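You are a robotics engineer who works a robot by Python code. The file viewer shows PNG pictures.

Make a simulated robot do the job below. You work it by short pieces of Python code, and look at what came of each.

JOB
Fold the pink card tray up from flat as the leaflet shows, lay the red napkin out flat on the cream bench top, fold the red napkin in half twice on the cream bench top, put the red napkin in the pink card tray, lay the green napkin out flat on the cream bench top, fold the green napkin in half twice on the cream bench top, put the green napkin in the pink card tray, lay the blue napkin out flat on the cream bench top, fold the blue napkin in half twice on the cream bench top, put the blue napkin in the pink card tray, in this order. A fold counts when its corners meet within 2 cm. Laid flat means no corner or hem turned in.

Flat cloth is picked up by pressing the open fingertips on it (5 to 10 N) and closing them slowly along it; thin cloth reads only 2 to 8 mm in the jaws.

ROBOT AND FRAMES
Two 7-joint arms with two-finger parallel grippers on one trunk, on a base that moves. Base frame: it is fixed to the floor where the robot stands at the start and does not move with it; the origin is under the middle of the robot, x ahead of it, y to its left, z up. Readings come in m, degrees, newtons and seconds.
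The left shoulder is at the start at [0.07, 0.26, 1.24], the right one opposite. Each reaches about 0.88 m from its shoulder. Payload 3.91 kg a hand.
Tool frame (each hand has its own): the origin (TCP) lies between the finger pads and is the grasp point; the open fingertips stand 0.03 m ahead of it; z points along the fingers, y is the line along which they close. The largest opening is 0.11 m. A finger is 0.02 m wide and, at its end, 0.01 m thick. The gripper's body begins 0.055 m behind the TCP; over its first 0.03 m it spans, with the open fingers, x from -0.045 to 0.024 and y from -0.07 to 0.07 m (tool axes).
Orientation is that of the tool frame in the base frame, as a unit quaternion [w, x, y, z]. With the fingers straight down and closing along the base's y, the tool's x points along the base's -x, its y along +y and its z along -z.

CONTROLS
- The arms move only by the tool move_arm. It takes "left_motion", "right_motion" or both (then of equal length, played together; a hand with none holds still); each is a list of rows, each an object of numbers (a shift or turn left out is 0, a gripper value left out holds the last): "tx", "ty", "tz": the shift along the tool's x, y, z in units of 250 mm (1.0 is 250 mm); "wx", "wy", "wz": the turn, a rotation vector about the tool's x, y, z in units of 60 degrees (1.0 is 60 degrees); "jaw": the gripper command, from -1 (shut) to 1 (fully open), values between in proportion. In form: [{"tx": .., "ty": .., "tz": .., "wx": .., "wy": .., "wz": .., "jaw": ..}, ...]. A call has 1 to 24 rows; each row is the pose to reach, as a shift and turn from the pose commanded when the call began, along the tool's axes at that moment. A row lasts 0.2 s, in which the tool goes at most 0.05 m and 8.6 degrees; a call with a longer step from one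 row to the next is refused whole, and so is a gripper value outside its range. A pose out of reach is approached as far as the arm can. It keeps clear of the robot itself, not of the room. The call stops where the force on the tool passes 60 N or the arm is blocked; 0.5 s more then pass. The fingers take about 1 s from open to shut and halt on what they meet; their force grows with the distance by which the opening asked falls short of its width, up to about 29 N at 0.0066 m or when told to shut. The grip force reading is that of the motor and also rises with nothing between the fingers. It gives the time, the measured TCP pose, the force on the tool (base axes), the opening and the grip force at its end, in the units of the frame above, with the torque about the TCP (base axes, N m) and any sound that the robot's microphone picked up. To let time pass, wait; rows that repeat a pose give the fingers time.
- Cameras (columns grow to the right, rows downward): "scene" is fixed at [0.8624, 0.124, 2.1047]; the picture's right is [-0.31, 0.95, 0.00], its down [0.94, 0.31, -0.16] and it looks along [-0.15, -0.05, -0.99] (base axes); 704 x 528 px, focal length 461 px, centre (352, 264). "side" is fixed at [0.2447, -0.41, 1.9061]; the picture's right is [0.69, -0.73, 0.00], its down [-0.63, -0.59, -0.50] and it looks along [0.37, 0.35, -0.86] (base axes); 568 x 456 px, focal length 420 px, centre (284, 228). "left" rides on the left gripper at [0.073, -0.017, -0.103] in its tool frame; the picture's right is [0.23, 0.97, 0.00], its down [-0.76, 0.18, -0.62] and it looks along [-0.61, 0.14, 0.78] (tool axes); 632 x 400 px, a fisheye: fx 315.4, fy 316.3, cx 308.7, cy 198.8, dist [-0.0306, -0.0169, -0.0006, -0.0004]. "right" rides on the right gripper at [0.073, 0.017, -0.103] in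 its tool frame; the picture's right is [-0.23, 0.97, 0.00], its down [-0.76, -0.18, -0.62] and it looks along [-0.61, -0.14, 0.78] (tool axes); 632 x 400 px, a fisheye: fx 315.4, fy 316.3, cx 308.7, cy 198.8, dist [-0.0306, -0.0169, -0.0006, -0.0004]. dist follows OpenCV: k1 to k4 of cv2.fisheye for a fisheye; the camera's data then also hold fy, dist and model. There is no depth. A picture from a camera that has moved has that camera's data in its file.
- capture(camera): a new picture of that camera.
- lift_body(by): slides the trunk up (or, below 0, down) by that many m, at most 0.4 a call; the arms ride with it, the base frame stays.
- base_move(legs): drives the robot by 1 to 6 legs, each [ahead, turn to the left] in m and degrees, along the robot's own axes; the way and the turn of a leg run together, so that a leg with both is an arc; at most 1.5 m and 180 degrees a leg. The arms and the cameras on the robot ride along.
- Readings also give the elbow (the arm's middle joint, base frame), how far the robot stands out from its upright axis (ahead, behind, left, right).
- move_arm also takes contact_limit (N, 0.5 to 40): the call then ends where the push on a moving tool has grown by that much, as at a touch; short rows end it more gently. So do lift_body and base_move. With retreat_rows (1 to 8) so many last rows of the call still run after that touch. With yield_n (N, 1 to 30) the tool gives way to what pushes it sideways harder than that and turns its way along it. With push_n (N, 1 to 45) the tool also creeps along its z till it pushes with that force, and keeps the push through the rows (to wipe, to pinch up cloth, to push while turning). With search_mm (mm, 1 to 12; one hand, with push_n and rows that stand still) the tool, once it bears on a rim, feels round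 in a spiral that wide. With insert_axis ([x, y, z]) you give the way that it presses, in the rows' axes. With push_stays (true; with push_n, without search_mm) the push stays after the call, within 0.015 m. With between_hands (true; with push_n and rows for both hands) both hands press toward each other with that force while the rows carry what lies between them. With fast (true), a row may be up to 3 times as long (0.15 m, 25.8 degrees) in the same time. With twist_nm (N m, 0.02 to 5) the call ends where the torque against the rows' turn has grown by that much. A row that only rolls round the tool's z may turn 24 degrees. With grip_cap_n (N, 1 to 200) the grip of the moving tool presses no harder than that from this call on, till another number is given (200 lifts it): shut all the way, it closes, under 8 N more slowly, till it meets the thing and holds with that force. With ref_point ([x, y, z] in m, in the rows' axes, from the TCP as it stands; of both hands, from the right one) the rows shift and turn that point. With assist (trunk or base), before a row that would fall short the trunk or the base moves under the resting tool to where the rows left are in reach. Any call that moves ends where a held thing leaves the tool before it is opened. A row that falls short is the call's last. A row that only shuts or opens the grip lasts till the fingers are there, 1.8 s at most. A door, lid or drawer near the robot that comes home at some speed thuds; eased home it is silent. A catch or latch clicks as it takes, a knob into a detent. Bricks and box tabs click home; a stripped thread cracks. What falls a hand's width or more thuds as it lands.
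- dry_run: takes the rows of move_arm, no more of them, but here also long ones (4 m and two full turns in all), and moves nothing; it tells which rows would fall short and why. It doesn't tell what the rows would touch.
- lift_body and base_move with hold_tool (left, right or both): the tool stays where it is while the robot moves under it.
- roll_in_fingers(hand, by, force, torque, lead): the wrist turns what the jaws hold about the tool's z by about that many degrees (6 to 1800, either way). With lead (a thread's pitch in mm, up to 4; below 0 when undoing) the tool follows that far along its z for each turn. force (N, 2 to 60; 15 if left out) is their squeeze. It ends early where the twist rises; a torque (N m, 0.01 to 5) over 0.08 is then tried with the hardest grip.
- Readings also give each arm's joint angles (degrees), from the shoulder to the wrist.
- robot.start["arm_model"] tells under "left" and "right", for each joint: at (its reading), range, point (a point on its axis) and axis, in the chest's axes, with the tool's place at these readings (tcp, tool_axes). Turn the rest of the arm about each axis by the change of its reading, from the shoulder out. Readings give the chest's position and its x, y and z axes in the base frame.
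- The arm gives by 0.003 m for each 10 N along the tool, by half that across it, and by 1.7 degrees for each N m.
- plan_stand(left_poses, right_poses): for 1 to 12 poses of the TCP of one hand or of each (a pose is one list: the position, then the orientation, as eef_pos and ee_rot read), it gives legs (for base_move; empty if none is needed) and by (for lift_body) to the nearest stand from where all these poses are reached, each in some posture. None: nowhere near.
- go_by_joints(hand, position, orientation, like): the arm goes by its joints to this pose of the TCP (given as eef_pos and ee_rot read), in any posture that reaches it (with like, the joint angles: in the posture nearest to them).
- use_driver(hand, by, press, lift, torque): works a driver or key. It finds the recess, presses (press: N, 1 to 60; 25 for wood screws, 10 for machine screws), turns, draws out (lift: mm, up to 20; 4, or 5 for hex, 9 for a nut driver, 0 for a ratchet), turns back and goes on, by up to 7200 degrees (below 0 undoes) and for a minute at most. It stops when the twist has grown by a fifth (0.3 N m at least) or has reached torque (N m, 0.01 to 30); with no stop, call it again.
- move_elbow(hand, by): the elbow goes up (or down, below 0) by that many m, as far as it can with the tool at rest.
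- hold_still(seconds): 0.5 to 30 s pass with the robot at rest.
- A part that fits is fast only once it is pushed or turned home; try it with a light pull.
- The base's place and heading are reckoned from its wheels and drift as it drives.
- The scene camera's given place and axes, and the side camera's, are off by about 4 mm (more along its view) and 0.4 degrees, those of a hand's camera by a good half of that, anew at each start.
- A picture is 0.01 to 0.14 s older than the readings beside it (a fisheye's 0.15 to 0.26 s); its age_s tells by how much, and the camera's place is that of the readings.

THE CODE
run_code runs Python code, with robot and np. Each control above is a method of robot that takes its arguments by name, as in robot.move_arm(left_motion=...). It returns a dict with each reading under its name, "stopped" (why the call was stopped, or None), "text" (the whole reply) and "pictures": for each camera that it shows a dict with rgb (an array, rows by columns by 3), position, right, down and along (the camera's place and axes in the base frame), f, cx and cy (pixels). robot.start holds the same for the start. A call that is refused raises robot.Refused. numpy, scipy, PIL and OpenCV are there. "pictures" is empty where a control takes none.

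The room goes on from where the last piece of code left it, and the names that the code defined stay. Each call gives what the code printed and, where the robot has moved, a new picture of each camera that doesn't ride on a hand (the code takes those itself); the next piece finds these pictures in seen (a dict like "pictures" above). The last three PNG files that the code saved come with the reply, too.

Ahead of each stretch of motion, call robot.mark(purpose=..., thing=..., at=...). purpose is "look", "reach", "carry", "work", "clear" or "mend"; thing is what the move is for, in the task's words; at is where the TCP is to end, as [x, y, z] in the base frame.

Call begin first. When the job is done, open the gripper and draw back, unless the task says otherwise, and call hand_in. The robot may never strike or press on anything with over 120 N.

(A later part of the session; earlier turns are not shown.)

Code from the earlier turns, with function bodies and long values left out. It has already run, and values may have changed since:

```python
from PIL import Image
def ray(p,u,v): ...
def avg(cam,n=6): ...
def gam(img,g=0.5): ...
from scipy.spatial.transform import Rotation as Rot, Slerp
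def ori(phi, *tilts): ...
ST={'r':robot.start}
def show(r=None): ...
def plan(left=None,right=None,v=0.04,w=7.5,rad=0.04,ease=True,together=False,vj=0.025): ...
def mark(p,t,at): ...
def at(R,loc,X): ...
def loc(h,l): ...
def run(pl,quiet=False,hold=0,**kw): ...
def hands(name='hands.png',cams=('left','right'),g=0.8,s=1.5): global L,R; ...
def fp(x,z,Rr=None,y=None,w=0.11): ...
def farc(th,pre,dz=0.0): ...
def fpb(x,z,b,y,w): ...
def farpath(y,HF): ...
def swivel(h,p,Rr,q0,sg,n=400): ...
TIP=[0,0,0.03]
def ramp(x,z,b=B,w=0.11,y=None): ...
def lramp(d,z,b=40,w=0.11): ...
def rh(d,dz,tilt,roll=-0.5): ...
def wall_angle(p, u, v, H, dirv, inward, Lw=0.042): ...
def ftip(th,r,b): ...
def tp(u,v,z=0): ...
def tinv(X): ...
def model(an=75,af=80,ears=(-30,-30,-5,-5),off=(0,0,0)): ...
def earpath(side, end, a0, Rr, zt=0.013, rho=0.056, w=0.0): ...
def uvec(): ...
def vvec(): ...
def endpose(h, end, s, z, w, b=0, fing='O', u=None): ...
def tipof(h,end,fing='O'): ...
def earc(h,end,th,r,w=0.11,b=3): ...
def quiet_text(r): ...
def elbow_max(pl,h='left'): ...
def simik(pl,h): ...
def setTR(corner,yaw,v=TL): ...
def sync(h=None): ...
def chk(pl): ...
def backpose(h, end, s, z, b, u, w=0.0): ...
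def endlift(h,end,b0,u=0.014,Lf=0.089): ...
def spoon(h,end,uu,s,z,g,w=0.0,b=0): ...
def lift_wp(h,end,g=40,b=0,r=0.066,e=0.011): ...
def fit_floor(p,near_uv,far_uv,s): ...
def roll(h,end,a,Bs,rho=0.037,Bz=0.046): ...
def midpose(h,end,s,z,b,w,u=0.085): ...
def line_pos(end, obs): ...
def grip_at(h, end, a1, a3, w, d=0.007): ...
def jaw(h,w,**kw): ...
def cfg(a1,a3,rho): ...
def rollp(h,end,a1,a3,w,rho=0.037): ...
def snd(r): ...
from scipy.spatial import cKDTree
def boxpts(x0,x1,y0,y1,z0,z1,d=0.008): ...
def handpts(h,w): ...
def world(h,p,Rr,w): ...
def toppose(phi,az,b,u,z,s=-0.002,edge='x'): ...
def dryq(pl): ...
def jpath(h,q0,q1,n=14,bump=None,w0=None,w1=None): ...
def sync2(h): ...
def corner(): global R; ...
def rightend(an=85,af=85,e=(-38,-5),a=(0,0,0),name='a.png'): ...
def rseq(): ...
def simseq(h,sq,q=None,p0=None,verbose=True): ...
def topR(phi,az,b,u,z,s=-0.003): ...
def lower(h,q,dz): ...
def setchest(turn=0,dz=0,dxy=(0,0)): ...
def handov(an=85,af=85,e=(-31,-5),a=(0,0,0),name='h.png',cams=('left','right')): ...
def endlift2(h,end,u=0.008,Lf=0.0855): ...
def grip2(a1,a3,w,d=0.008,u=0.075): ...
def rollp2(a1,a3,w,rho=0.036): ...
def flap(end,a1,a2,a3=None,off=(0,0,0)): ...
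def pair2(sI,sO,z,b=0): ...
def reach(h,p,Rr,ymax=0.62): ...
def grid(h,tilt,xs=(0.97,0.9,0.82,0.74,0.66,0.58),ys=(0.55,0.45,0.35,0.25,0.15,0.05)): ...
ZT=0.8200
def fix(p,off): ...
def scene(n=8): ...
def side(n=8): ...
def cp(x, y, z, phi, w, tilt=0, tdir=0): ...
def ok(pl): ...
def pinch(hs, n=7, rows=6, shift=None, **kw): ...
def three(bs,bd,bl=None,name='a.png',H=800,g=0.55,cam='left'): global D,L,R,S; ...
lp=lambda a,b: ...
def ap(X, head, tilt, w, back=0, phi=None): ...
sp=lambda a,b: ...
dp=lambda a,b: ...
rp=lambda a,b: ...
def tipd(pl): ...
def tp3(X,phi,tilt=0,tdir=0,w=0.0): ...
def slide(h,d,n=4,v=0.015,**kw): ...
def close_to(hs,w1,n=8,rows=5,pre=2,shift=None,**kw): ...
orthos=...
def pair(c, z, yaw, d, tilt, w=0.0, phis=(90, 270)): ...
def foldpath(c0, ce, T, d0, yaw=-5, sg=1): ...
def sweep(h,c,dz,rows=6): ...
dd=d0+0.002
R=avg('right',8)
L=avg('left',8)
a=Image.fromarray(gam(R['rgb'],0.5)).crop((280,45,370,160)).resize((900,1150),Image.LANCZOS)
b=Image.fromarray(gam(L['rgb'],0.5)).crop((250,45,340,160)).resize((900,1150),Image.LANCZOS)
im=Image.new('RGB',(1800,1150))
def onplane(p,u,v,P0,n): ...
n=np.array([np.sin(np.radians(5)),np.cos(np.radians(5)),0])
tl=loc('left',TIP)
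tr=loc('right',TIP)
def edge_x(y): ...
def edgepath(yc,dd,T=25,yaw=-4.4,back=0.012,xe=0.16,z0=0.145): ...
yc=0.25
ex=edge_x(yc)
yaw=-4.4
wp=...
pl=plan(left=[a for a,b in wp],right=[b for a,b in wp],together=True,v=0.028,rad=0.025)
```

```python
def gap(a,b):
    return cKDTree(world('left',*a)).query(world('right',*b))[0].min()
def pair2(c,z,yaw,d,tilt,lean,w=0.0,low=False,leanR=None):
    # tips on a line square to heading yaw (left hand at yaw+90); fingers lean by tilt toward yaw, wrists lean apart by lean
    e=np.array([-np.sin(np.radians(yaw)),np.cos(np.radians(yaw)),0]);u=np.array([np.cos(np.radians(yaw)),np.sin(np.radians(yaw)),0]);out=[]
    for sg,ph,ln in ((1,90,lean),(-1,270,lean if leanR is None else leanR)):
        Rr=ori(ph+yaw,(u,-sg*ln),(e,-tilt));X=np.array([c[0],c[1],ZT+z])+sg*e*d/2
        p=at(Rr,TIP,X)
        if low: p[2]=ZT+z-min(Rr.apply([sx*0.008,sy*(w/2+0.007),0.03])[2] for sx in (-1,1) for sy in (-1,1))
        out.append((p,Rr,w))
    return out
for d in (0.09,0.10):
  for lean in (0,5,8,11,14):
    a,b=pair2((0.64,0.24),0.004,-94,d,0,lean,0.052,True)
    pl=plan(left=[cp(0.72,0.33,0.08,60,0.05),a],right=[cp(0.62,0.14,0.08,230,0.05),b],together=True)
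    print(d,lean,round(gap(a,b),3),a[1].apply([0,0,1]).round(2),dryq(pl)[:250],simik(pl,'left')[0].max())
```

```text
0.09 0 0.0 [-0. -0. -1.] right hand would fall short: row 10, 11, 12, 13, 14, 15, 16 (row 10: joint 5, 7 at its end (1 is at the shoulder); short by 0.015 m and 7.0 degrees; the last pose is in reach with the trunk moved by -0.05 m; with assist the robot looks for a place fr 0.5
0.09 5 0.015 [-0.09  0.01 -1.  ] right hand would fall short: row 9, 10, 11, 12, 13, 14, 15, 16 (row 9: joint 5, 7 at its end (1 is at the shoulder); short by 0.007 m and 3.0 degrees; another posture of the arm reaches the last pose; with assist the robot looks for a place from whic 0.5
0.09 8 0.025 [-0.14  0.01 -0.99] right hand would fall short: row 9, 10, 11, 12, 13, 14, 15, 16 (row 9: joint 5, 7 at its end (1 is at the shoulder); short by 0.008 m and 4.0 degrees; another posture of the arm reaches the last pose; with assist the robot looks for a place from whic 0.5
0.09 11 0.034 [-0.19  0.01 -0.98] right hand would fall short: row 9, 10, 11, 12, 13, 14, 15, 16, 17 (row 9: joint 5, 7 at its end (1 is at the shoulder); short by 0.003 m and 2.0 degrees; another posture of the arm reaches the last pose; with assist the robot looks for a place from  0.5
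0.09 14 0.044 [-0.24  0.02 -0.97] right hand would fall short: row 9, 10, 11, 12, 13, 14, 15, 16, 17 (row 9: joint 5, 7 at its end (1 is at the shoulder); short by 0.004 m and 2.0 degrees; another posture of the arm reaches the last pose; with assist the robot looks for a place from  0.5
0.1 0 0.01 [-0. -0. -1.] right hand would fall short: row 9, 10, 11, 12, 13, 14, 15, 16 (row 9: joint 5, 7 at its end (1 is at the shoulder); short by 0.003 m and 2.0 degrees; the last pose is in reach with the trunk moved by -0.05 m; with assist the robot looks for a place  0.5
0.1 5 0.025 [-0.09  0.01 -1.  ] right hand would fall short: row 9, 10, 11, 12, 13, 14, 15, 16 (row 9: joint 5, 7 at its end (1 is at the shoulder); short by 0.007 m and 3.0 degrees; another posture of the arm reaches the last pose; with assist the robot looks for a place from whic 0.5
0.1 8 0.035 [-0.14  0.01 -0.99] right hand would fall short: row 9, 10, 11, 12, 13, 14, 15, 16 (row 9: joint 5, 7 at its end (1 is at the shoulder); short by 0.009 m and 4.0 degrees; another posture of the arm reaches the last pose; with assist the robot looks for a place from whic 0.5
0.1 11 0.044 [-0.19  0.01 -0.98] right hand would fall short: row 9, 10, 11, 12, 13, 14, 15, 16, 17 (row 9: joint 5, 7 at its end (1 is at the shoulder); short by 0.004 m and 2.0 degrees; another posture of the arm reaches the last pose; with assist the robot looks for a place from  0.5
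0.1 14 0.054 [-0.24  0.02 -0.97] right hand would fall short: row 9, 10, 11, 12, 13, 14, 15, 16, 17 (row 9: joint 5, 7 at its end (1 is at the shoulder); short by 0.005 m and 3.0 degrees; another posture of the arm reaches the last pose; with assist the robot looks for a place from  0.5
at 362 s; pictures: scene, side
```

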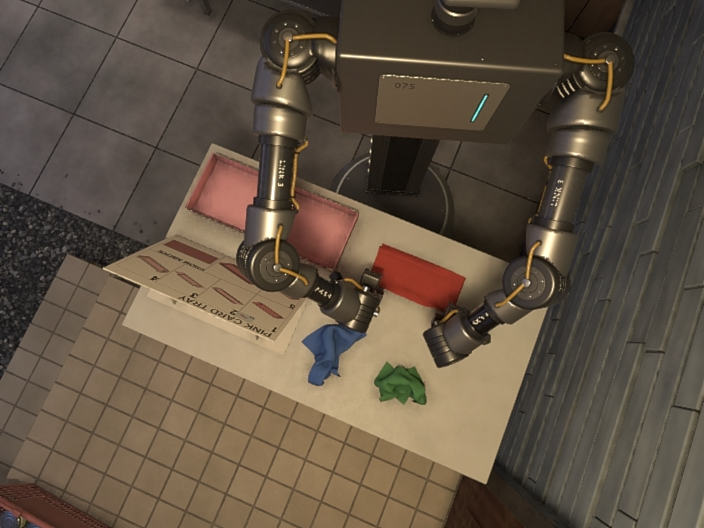

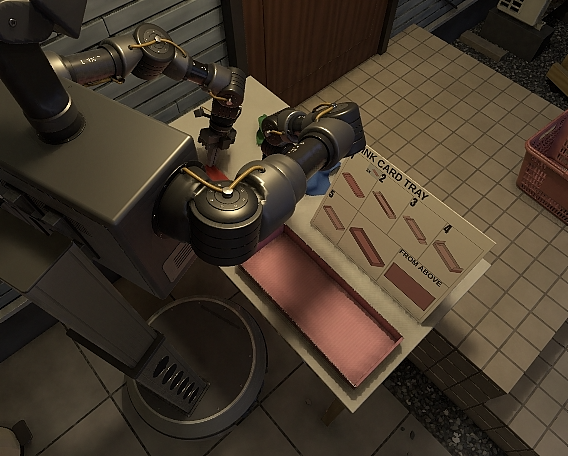

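```python
for cx,cy in ((0.645,0.24),(0.70,0.24)):
  for d,lean in ((0.095,4),(0.095,8)):
    a,b=pair2((cx,cy),0.004,86,d,0,lean,0.052,True)
    pl=plan(left=[cp(0.68,0.35,0.08,120,0.05),a],right=[cp(0.71,0.14,0.08,300,0.05),b],together=True)
    print(cx,d,lean,round(gap(a,b),3),a[1].apply([0,0,1]).round(2),dryq(pl)[:350],simik(pl,'left')[0].max(),simik(pl,'left')[1],simik(pl,'right')[1])
print([j['range'] for j in robot.start['arm_model']['right']['joints']] if 'joints' in robot.start['arm_model']['right'] else robot.start['arm_model']['right'].keys())
```

```text
0.645 0.095 4 0.017 [ 0.07 -0.   -1.  ] left hand would fall short: row 13 (row 13: the arm would meet the other arm; short by 0.015 m and 5.0 degrees; another posture of the arm reaches the last pose; with assist the robot looks for a place from which the rows are in reach) 0.55 [  62.    8. -110.  104.  -73.  -37.  169.] [  80.  -15. -137.   75.  -43.    5.   22.]
0.645 0.095 8 0.03 [ 0.14 -0.01 -0.99] every row is in reach 0.55 [  61.    8. -111.  107.  -73.  -42.  171.] [  80.  -14. -137.   73.  -42.   10.   20.]
0.7 0.095 4 0.017 [ 0.07 -0.   -1.  ] every row is in reach 0.55 [  64.    7. -107.   94.  -70.  -31.  159.] [  80.  -15. -140.   65.  -42.   13.   16.]
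0.7 0.095 8 0.03 [ 0.14 -0.01 -0.99] every row is in reach 0.55 [  63.    8. -108.   97.  -69.  -37.  160.] [  80.  -15. -140.   62.  -41.   19.   14.]
dict_keys(['at', 'range', 'point', 'axis', 'slides', 'tcp', 'tool_axes'])
at 362 s; pictures: scene, side
```

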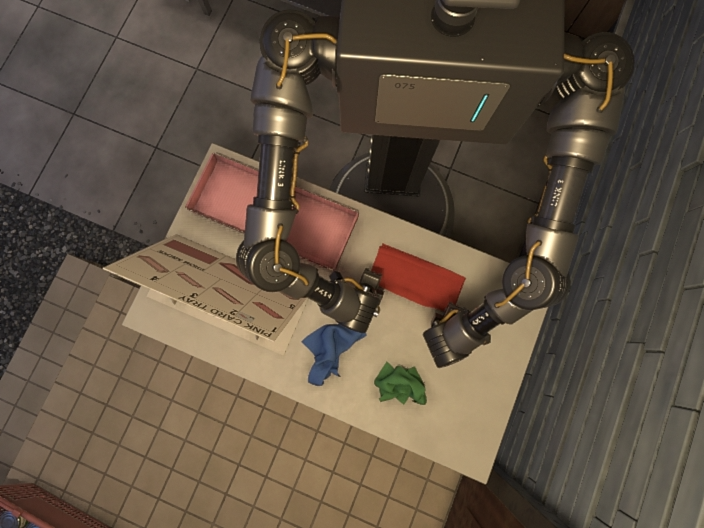

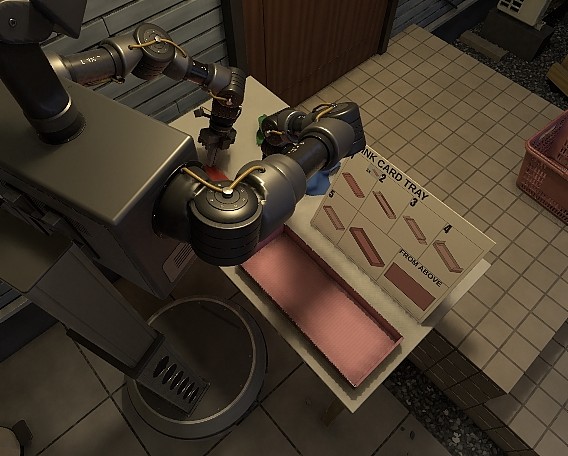

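```python
print(robot.start['arm_model']['left']['range'],robot.start['arm_model']['right']['range'])
ce=(ex+0.195,yc-0.015)
a,b=pair((ce[0]+0.002,ce[1]),0.019,yaw,dd,-25,w=0.026);a2,b2=pair((ce[0]+0.018,ce[1]),0.045,yaw,dd,-18,w=0.036)
pl=plan(left=[a,a2,cp(0.685,0.375,0.085,108,0.052)],right=[b,b2,cp(0.715,0.115,0.085,288,0.052)],together=True,v=0.025,rad=0.015,vj=0.013)
if ok(pl):
    mark('clear','red napkin',pl['right'][-1][0])
    run(pl)
    hands('h.png',s=2,g=0.7)
    orthos('b.png',0.53,0.76,0.08,0.42,1900,z=0.004)
```

```text
[[-66.0, 170.0], [-23.0, 147.0], [-147.0, 147.0], [2.0, 144.0], [-84.0, 84.0], [-115.0, 115.0], [-172.0, 172.0]] [[-66.0, 170.0], [-23.0, 147.0], [-147.0, 147.0], [2.0, 144.0], [-84.0, 84.0], [-115.0, 115.0], [-172.0, 172.0]]
t 364.8 stopped None {}
left [0.6845 0.3744 0.9364] z [-0.001 -0.002 -1.   ] phi 107.7 F [-0.4, 0.1, 0.3] w 0.0523 g 0.1 
    q [81.4, 22.1, -114.0, 103.0, -65.0, -13.7, 83.8] el [0.61, 0.5711, 1.305]
right [0.7147 0.115  0.9339] z [-0.004  0.001 -1.   ] phi -72.0 F [0.0, -0.4, -0.8] w 0.0556 g 0.1 
    q [86.1, 8.1, -123.3, 104.5, -57.8, -11.6, 89.7] el [0.7842, -0.0683, 1.3285]
at 365 s; pictures: scene, side, h.png, b.png
```

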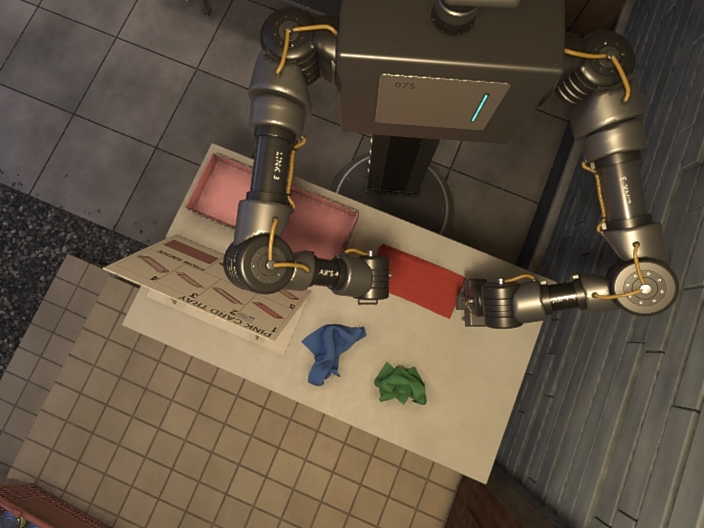

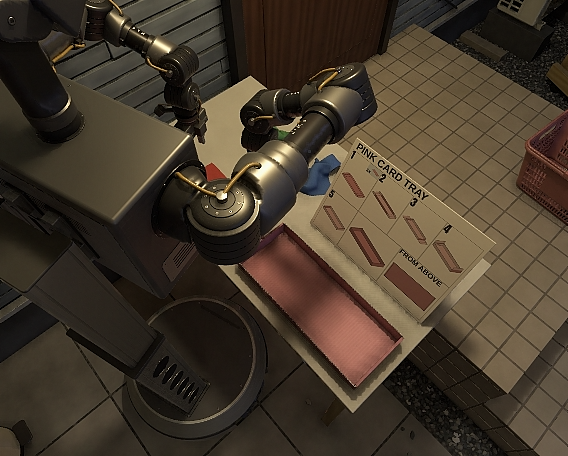

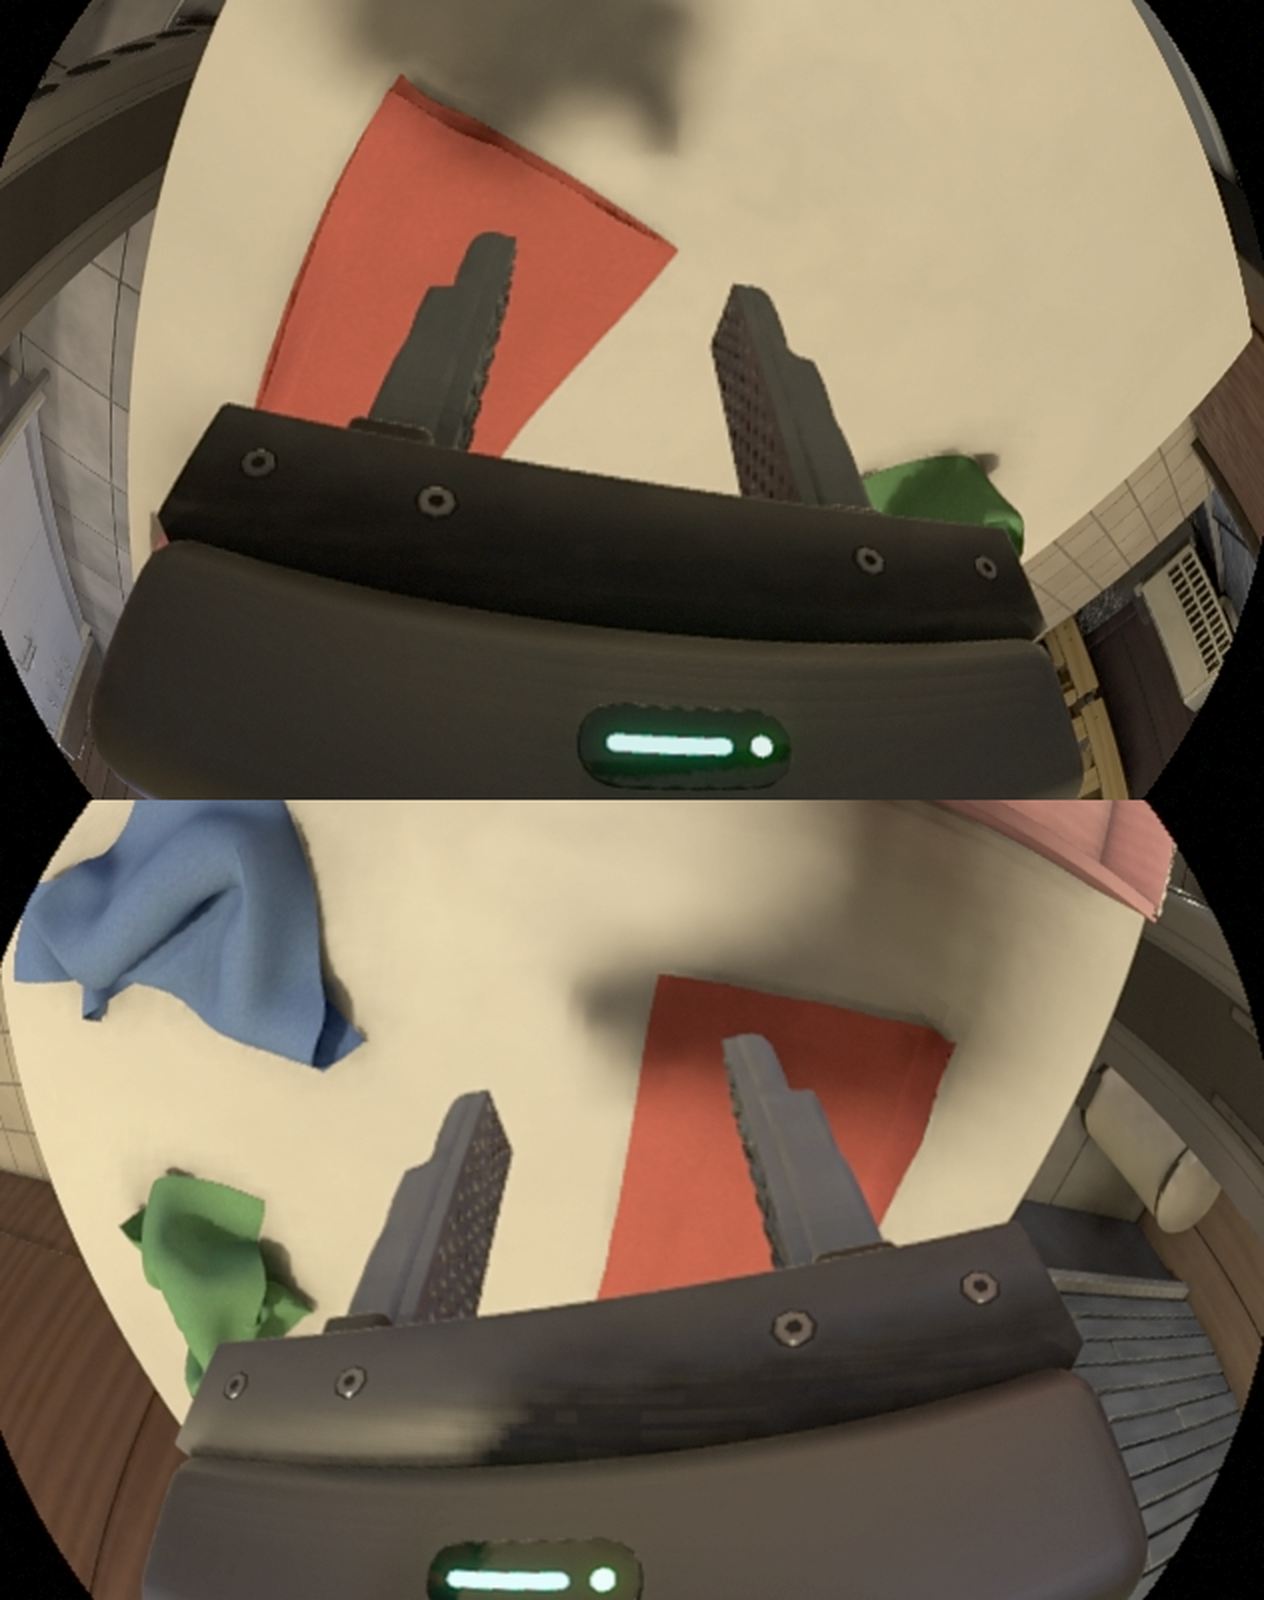

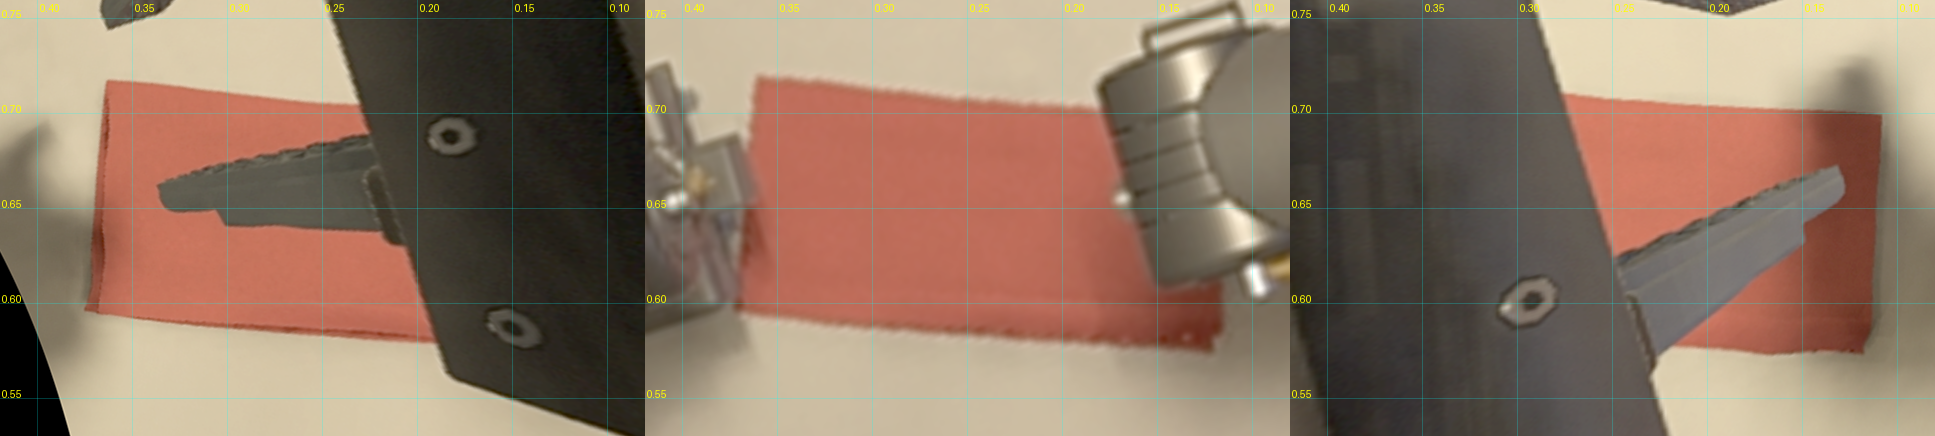

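```python
def tw(pose,deg):
    p,Rr,w=pose;X=p+Rr.apply(TIP);R2=Rr*Rot.from_euler('z',-deg,degrees=True);return (at(R2,TIP,X),R2,w)
def gaps(pl): return round(min(gap(a,b) for a,b in zip(pl['left'],pl['right'])),3)
sync()
c2=np.array([0.646,0.2397]);d2=0.0955
for lean in (6,7,8):
    a,b=pair2(c2,0.006,86,d2,0,lean,0.052,True);a=tw(a,-4)
    a1,b1=pair2(c2,0.045,76,d2+0.012,0,lean,0.052,True)
    plA=plan(left=[a1,a],right=[b1,b],together=True,v=0.03,rad=0.02)
    print(lean,gaps(plA),dryq(plA)[:300],simik(plA,'left')[0].max(),simik(plA,'left')[1])
def path2(c2,d,lean,yc=0.22,T=22,yaw0=86):
    ex=edge_x(yc);yaw=-4.4
    return [pair2(c2,0.05,yaw0-3,d,0,lean),pair2(np.array(c2)+[-0.01,0],0.135,yaw0-25,d,0,lean),pair2((ex+0.05,yc),0.14,15,d,-T*0.6,lean),pair2((ex-0.02,yc),0.125,yaw,d,-T,lean),pair2((ex-0.02,yc),0.062,yaw,d,-T,lean),pair2((ex+0.04,yc-0.003),0.05,yaw,d,-T,lean),pair2((ex+0.10,yc-0.008),0.03,yaw,d,-T,lean),pair2((ex+0.165,yc-0.013),0.017,yaw,d,-T,lean)]
for lean in (8,11):
    wp=path2(c2,d2,lean)
    pl=plan(left=[a1,a]+[x for x,y in wp],right=[b1,b]+[y for x,y in wp],together=True)
    print(lean,len(pl['left']),gaps(pl),dryq(pl)[:400],simik(pl,'left')[0].max())
```

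```text
6 0.019 every row is in reach 0.57 [  63.    7. -113.  105.  -70.  -38.  167.]
7 0.022 every row is in reach 0.57 [  63.    7. -113.  106.  -70.  -40.  167.]
8 0.026 every row is in reach 0.57 [  63.    7. -114.  107.  -70.  -41.  168.]
8 32 0.022 left hand would fall short: row 9, 10 (row 9: joint 5, 7 at its end (1 is at the shoulder); short by 0.011 m and 0.0 degrees; another posture of the arm reaches the last pose; with assist the robot looks for a place from which the rows are in reach) 0.57
11 32 0.027 left hand would fall short: row 9, 10 (row 9: joint 5, 7 at its end (1 is at the shoulder); short by 0.013 m and 1.0 degrees; another posture of the arm reaches the last pose; with assist the robot looks for a place from which the rows are in reach) 0.57
at 365 s; pictures: scene, side
```

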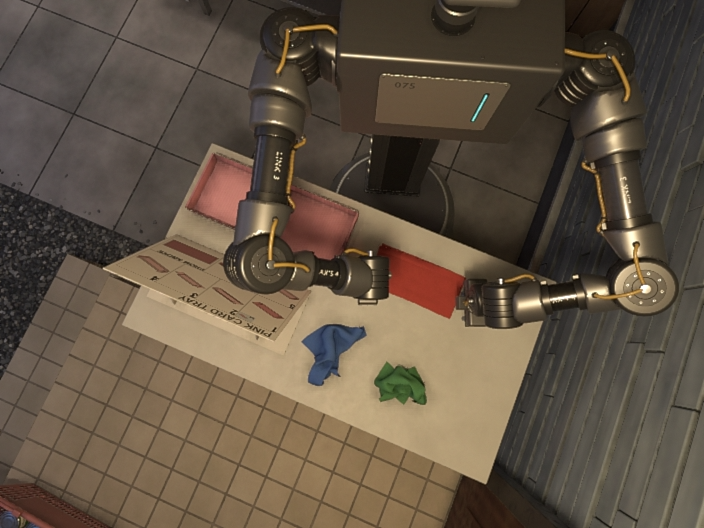

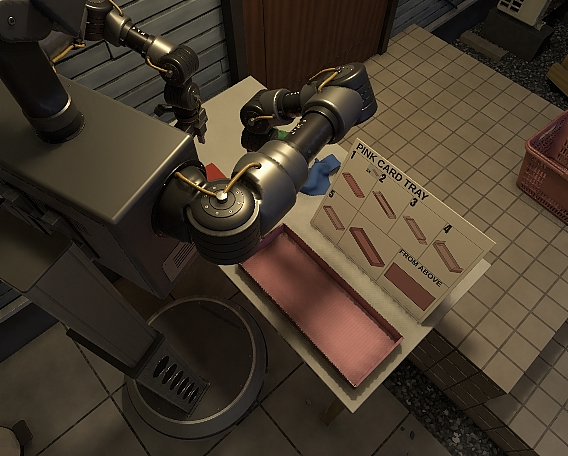

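```python
lean=7
a,b=pair2(c2,0.006,86,d2,0,lean,0.052,True);a=tw(a,-4)
a1,b1=pair2(c2,0.045,76,d2+0.012,0,lean,0.052,True)
pl=plan(left=[a1,a],right=[b1,b],together=True,v=0.028,rad=0.02)
print(np.degrees(np.arctan2(*a[1].apply([1,0,0])[[1,0]])))
if ok(pl):
    mark('reach','red napkin',pl['right'][-1][0])
    run(pl,quiet=True)
    print(loc('left',TIP),loc('right',TIP),ST['r']['left_contact_force'],ST['r']['right_contact_force'])
    mark('work','red napkin',pl['right'][-1][0])
    pinch(['left','right'],n=8,rows=7)
    show()
    hands('h.png',s=2,g=0.7)
    orthos('b.png',0.53,0.76,0.08,0.42,1900,z=0.004)
```

```text
171.97005930517625
[0.5987 0.2429 0.8259] [0.6935 0.2355 0.8269] [1.0, -0.3, 0.2] [-0.2, -0.4, 0.5]
t 372.6 stopped None {}
left [0.5947 0.2439 0.8518] z [ 0.12  -0.008 -0.993] phi 172.3 F [-0.4, -0.8, 8.1] w 0.0022 g 12.4 
    q [62.6, 7.2, -112.9, 105.4, -70.3, -39.8, 166.4] el [0.6084, 0.4703, 1.1829]
right [0.6976 0.2367 0.8519] z [-0.125  0.011 -0.992] phi -4.1 F [-1.8, 0.0, 10.3] w 0.0025 g 29.4 
    q [74.1, -10.4, -124.5, 69.4, -54.0, 2.7, 11.0] el [0.7315, 0.044, 1.2501]
at 373 s; pictures: scene, side, h.png, b.png
```

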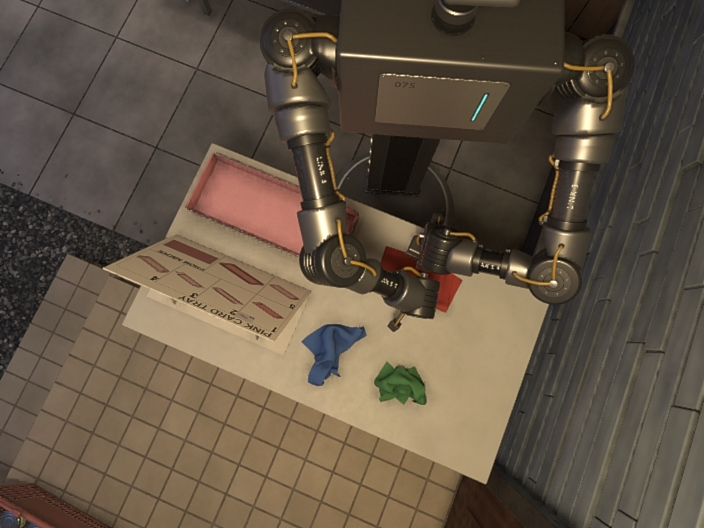

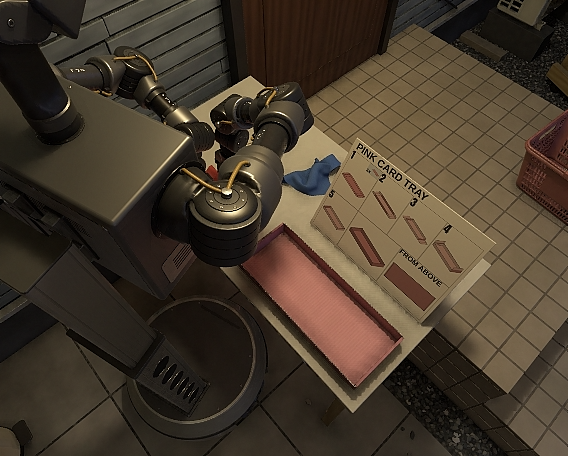

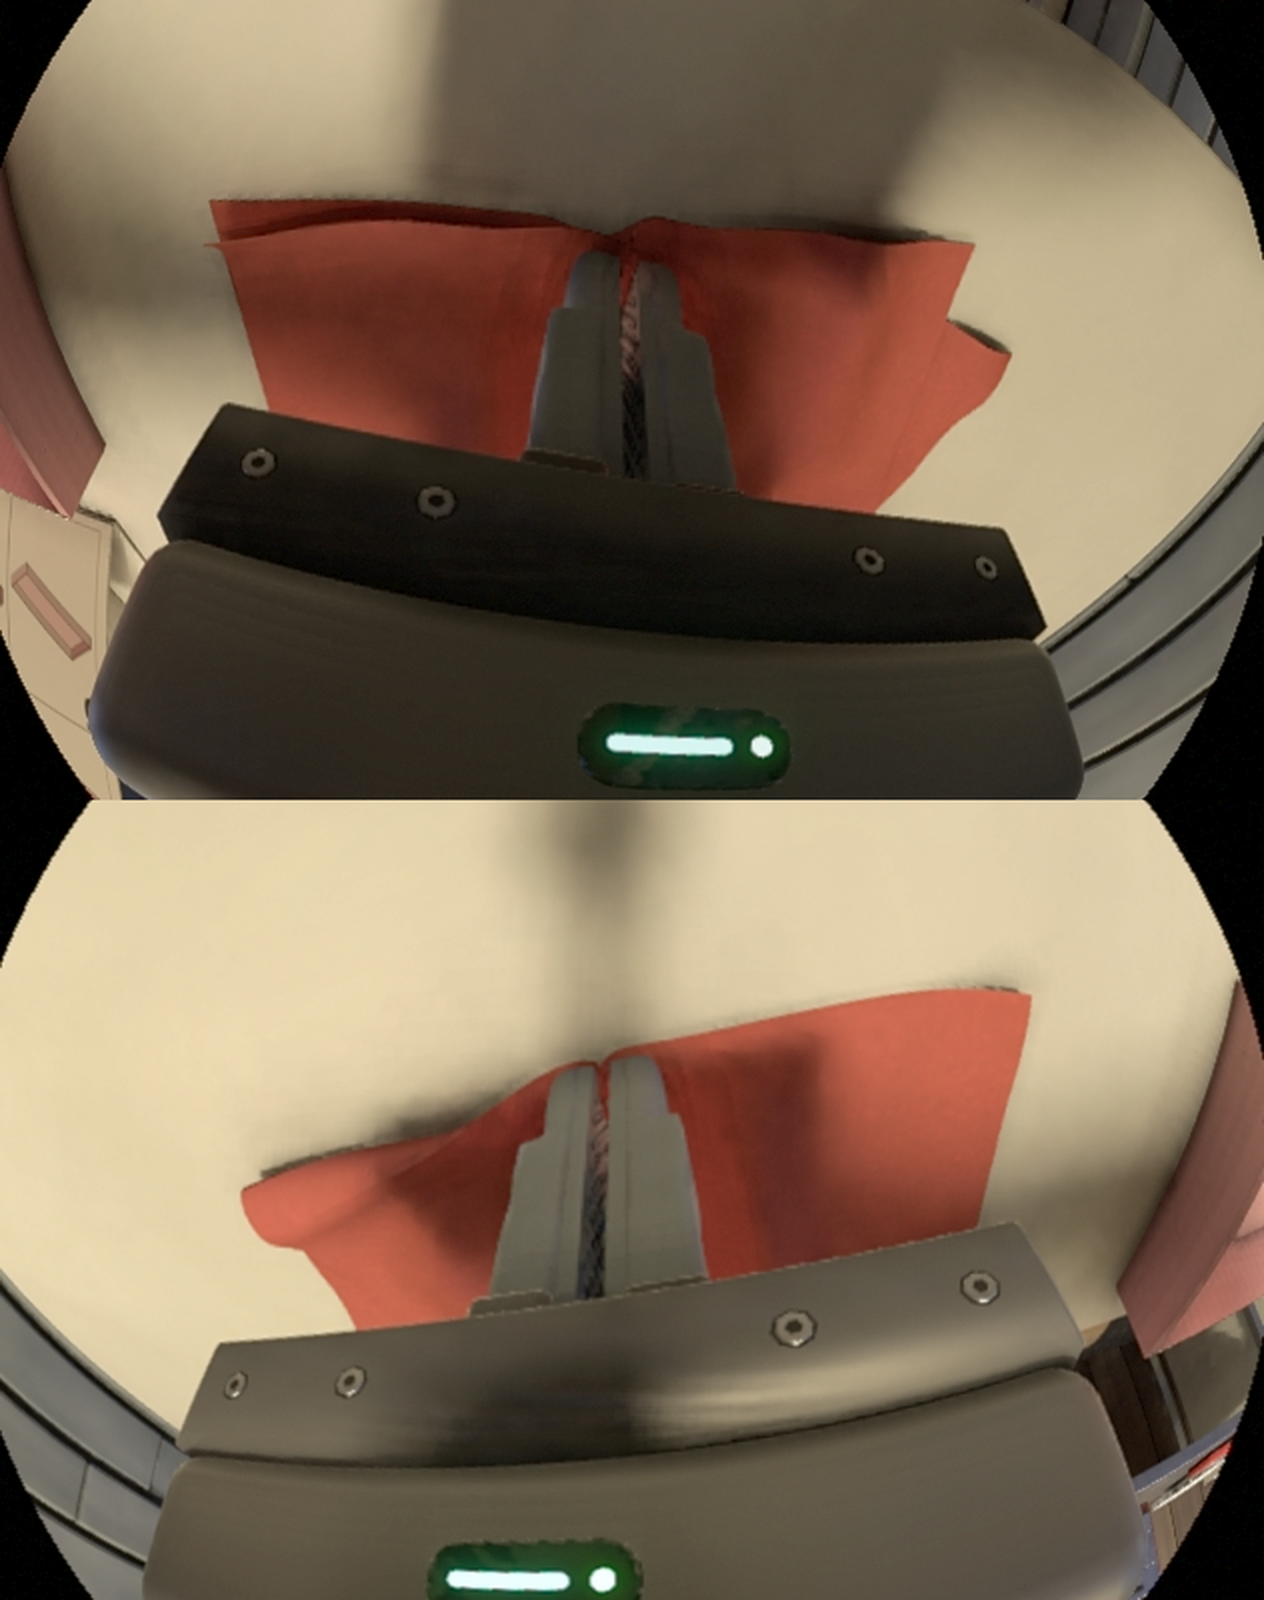

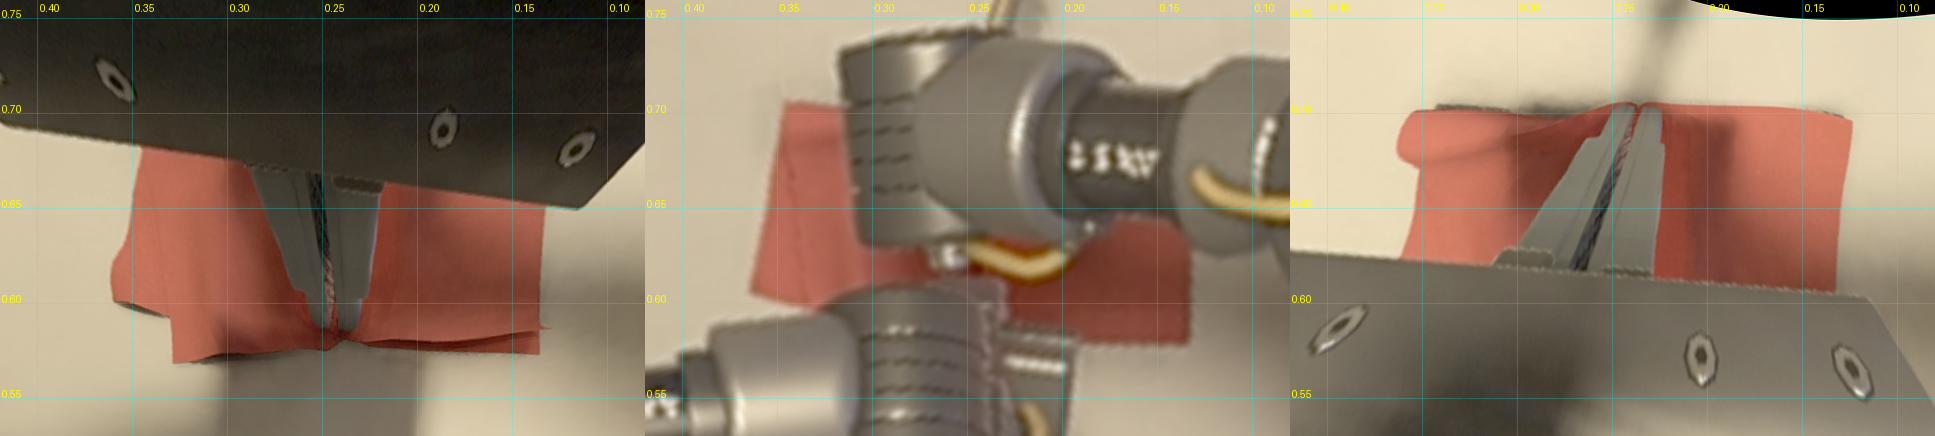

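```python
R=avg('right',8);L=avg('left',8)
a=Image.fromarray(gam(L['rgb'],0.45)).crop((230,85,410,175)).resize((1800,900),Image.LANCZOS);a.save('a.png')
a=Image.fromarray(gam(L['rgb'],0.6)).crop((330,90,520,260)).resize((1140,1020),Image.LANCZOS);a.save('b.png')
a=Image.fromarray(gam(R['rgb'],0.6)).crop((110,110,340,270)).resize((1610,1120),Image.LANCZOS);a.save('c.png')
```

```text
at 373 s; pictures: a.png, b.png, c.png
```

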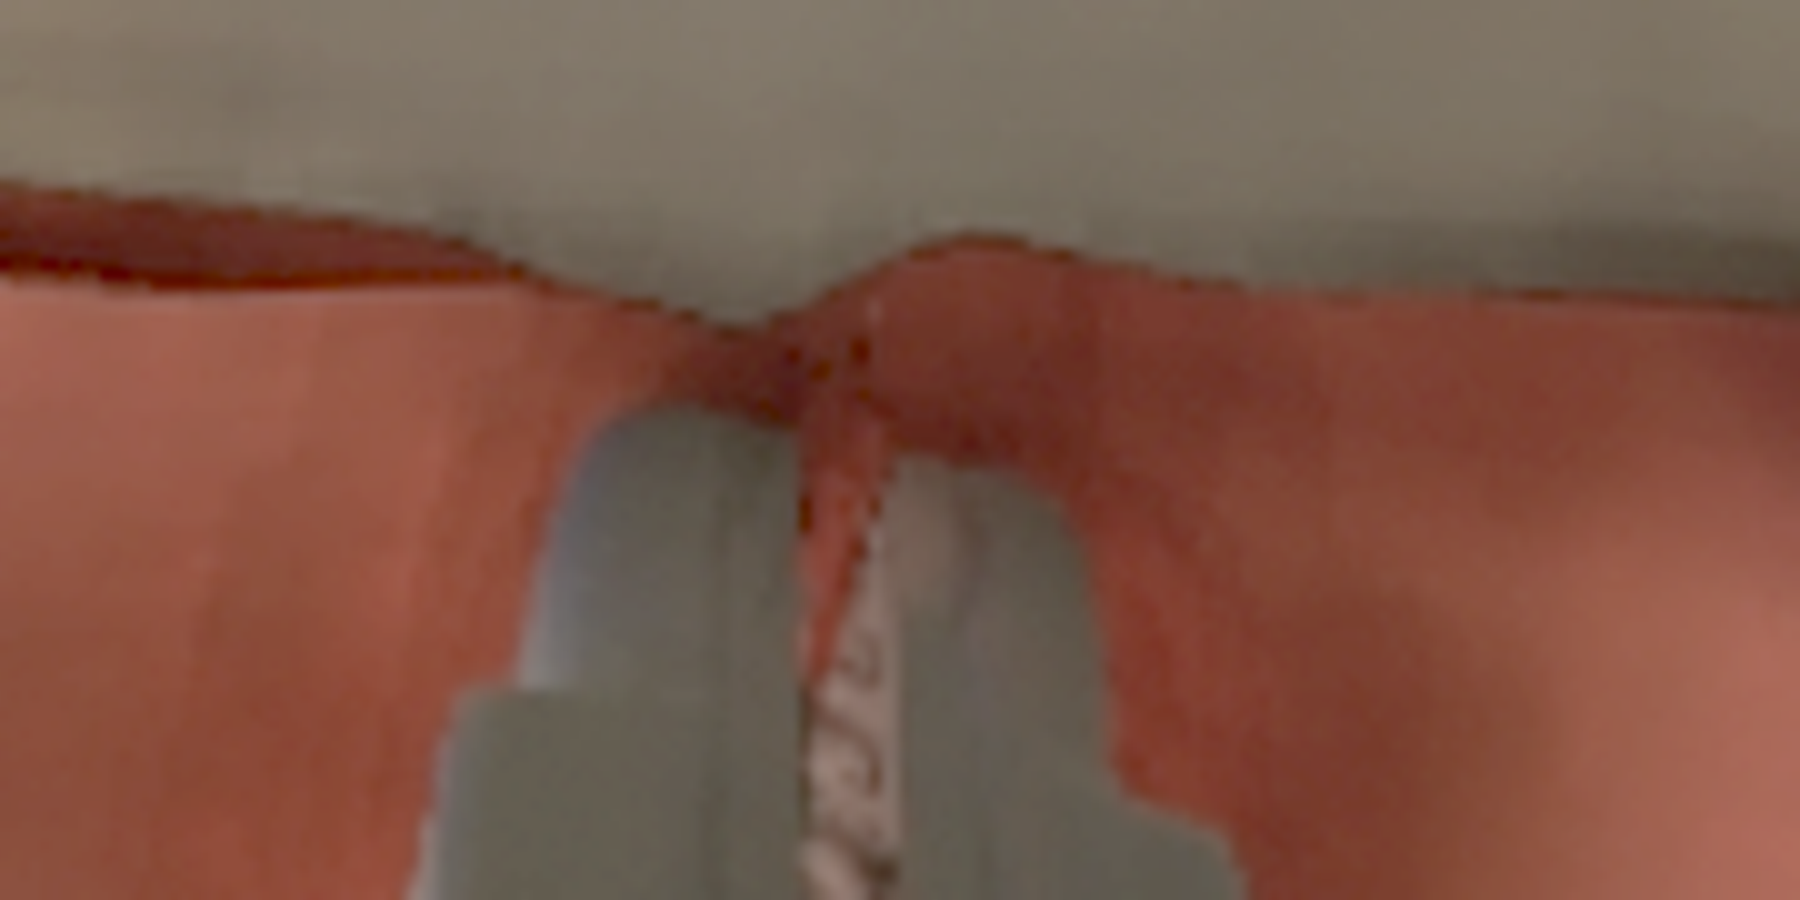

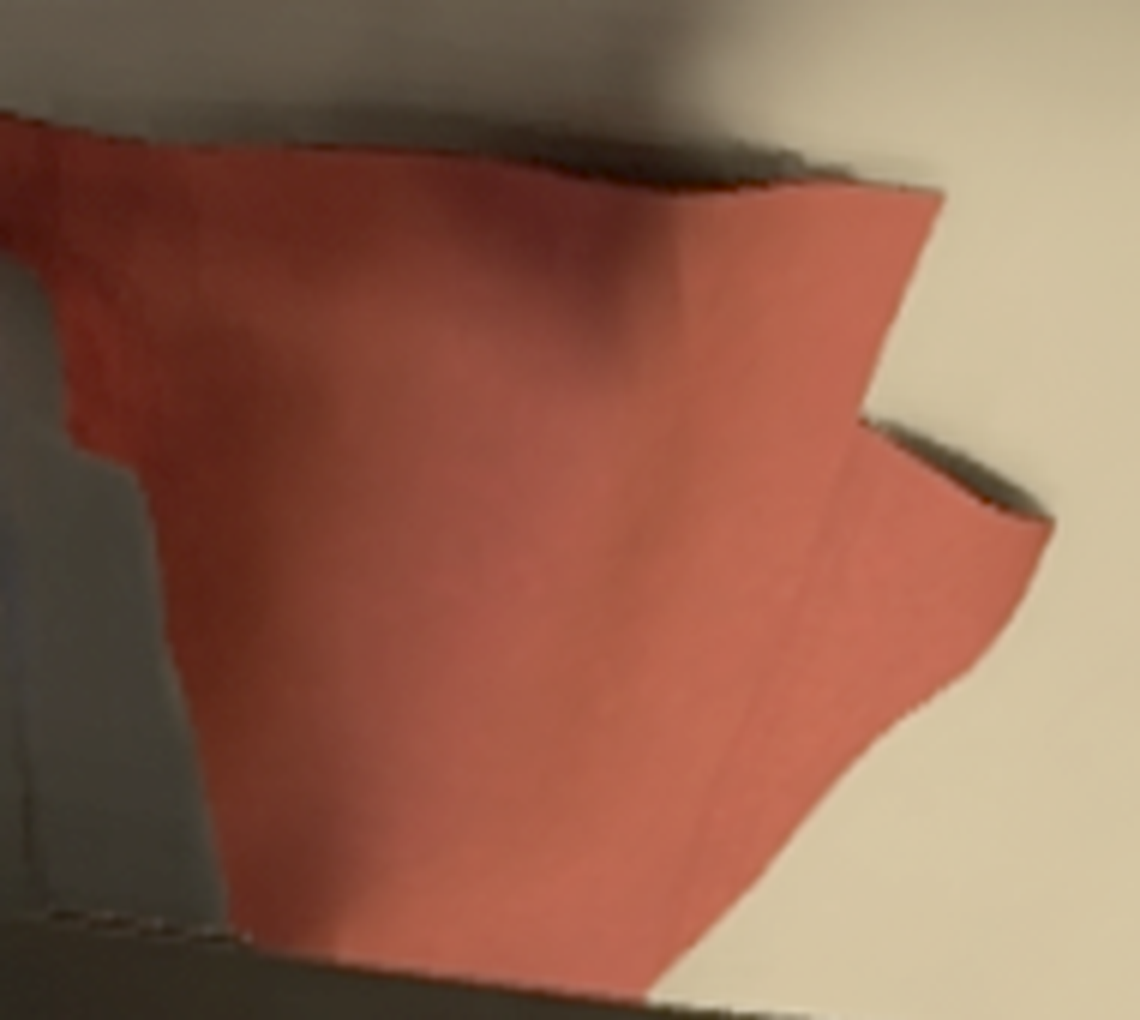

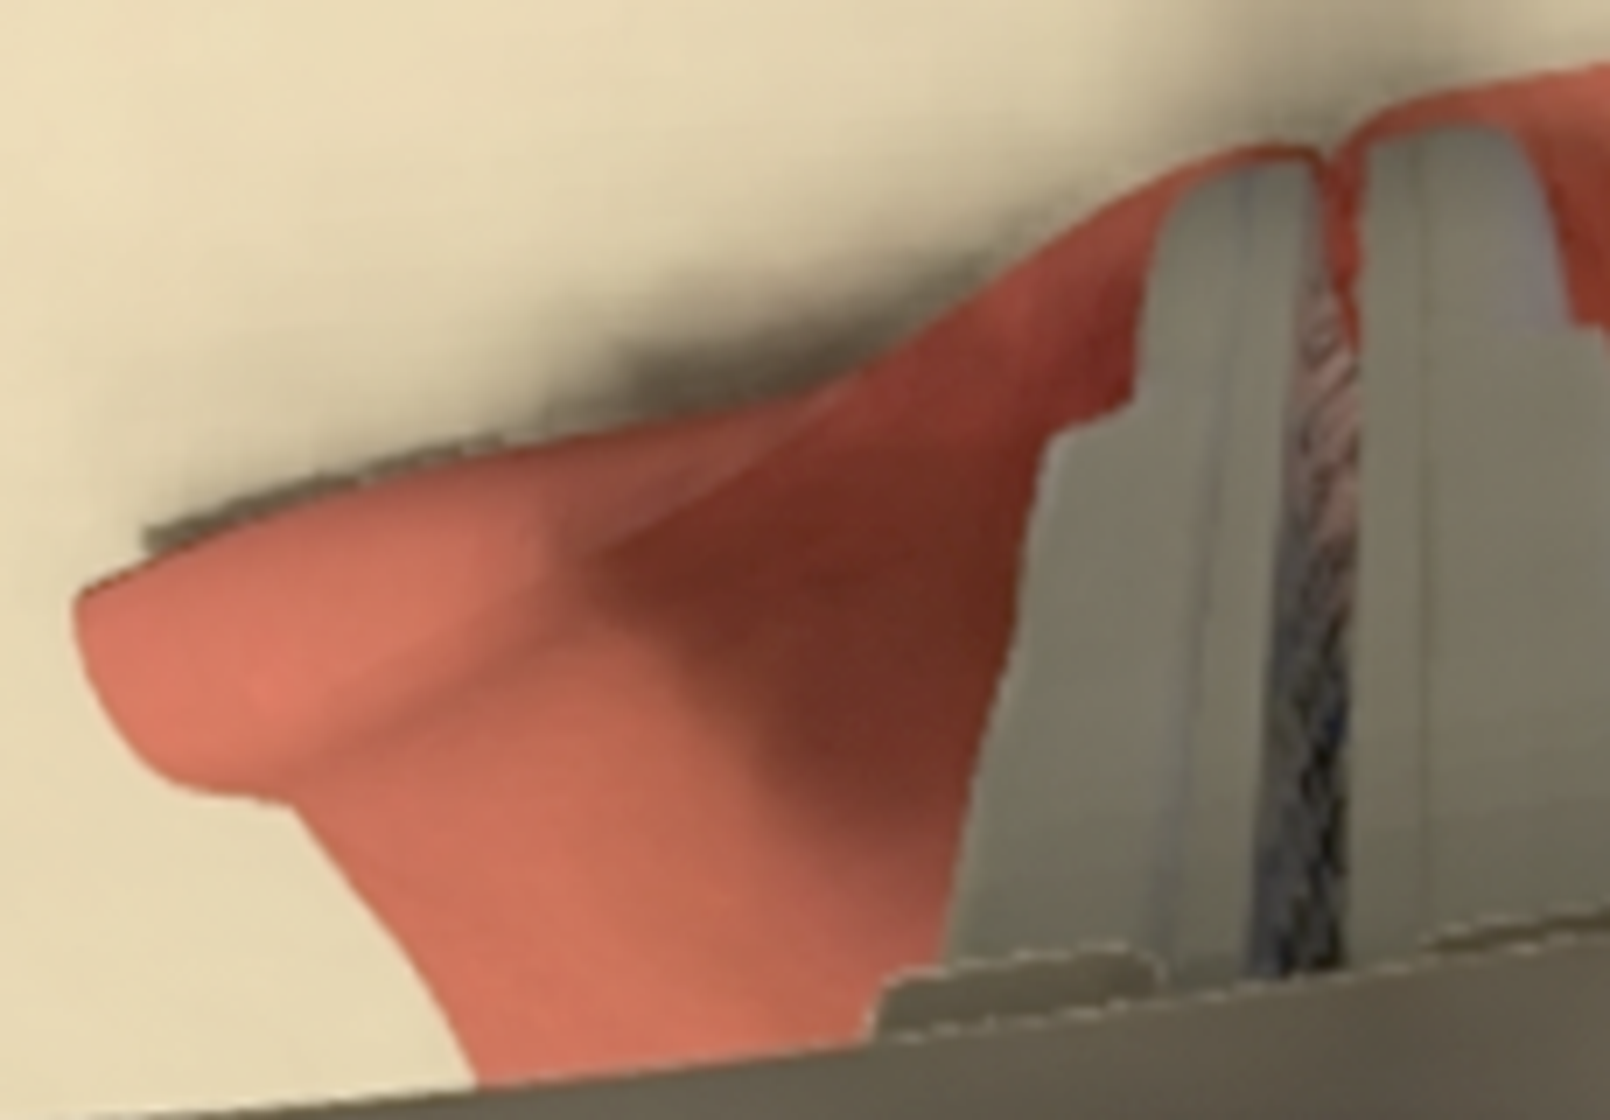

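```python
tl=loc('left',TIP);tr=loc('right',TIP);d2=np.linalg.norm(tl-tr);c2=((tl+tr)/2)[:2];print(d2,c2)
lean=8;d2=d2+0.001
w1=pair2(c2,0.05,80,d2,0,lean);w1[0]=tw(w1[0],-3)
w2=pair2(c2+[-0.005,0],0.135,62,d2,0,lean);w3=pair2((0.60,0.23),0.145,35,d2,-6,lean)
pl=plan(left=[w1[0],w2[0],w3[0]],right=[w1[1],w2[1],w3[1]],together=True,v=0.022,rad=0.03)
print(gaps(pl),min(tipd(pl)),max(tipd(pl)))
if ok(pl):
    mark('work','red napkin',pl['right'][-1][0])
    run(pl)
    hands('h.png',s=2,g=0.6)
```

```text
0.09578062514012353 [0.6461 0.2403]
0.024 0.094 0.097
t 375.5 stopped None {}
left [0.5716 0.2748 0.9956] z [-0.003 -0.175 -0.984] phi 126.0 F [0.4, 0.0, -0.3] w 0.0021 g 11.9 
    q [84.3, 16.8, -111.8, 131.8, -65.0, -20.9, 131.8] el [0.63, 0.5414, 1.3197]
right [0.6318 0.189  0.9938] z [-0.156  0.05  -0.986] phi -55.6 F [0.0, 0.2, -0.6] w 0.0025 g 29.0 
    q [82.9, 2.3, -105.5, 108.6, -70.1, -5.3, 83.6] el [0.7745, -0.0278, 1.3101]
at 376 s; pictures: scene, side, h.png
```

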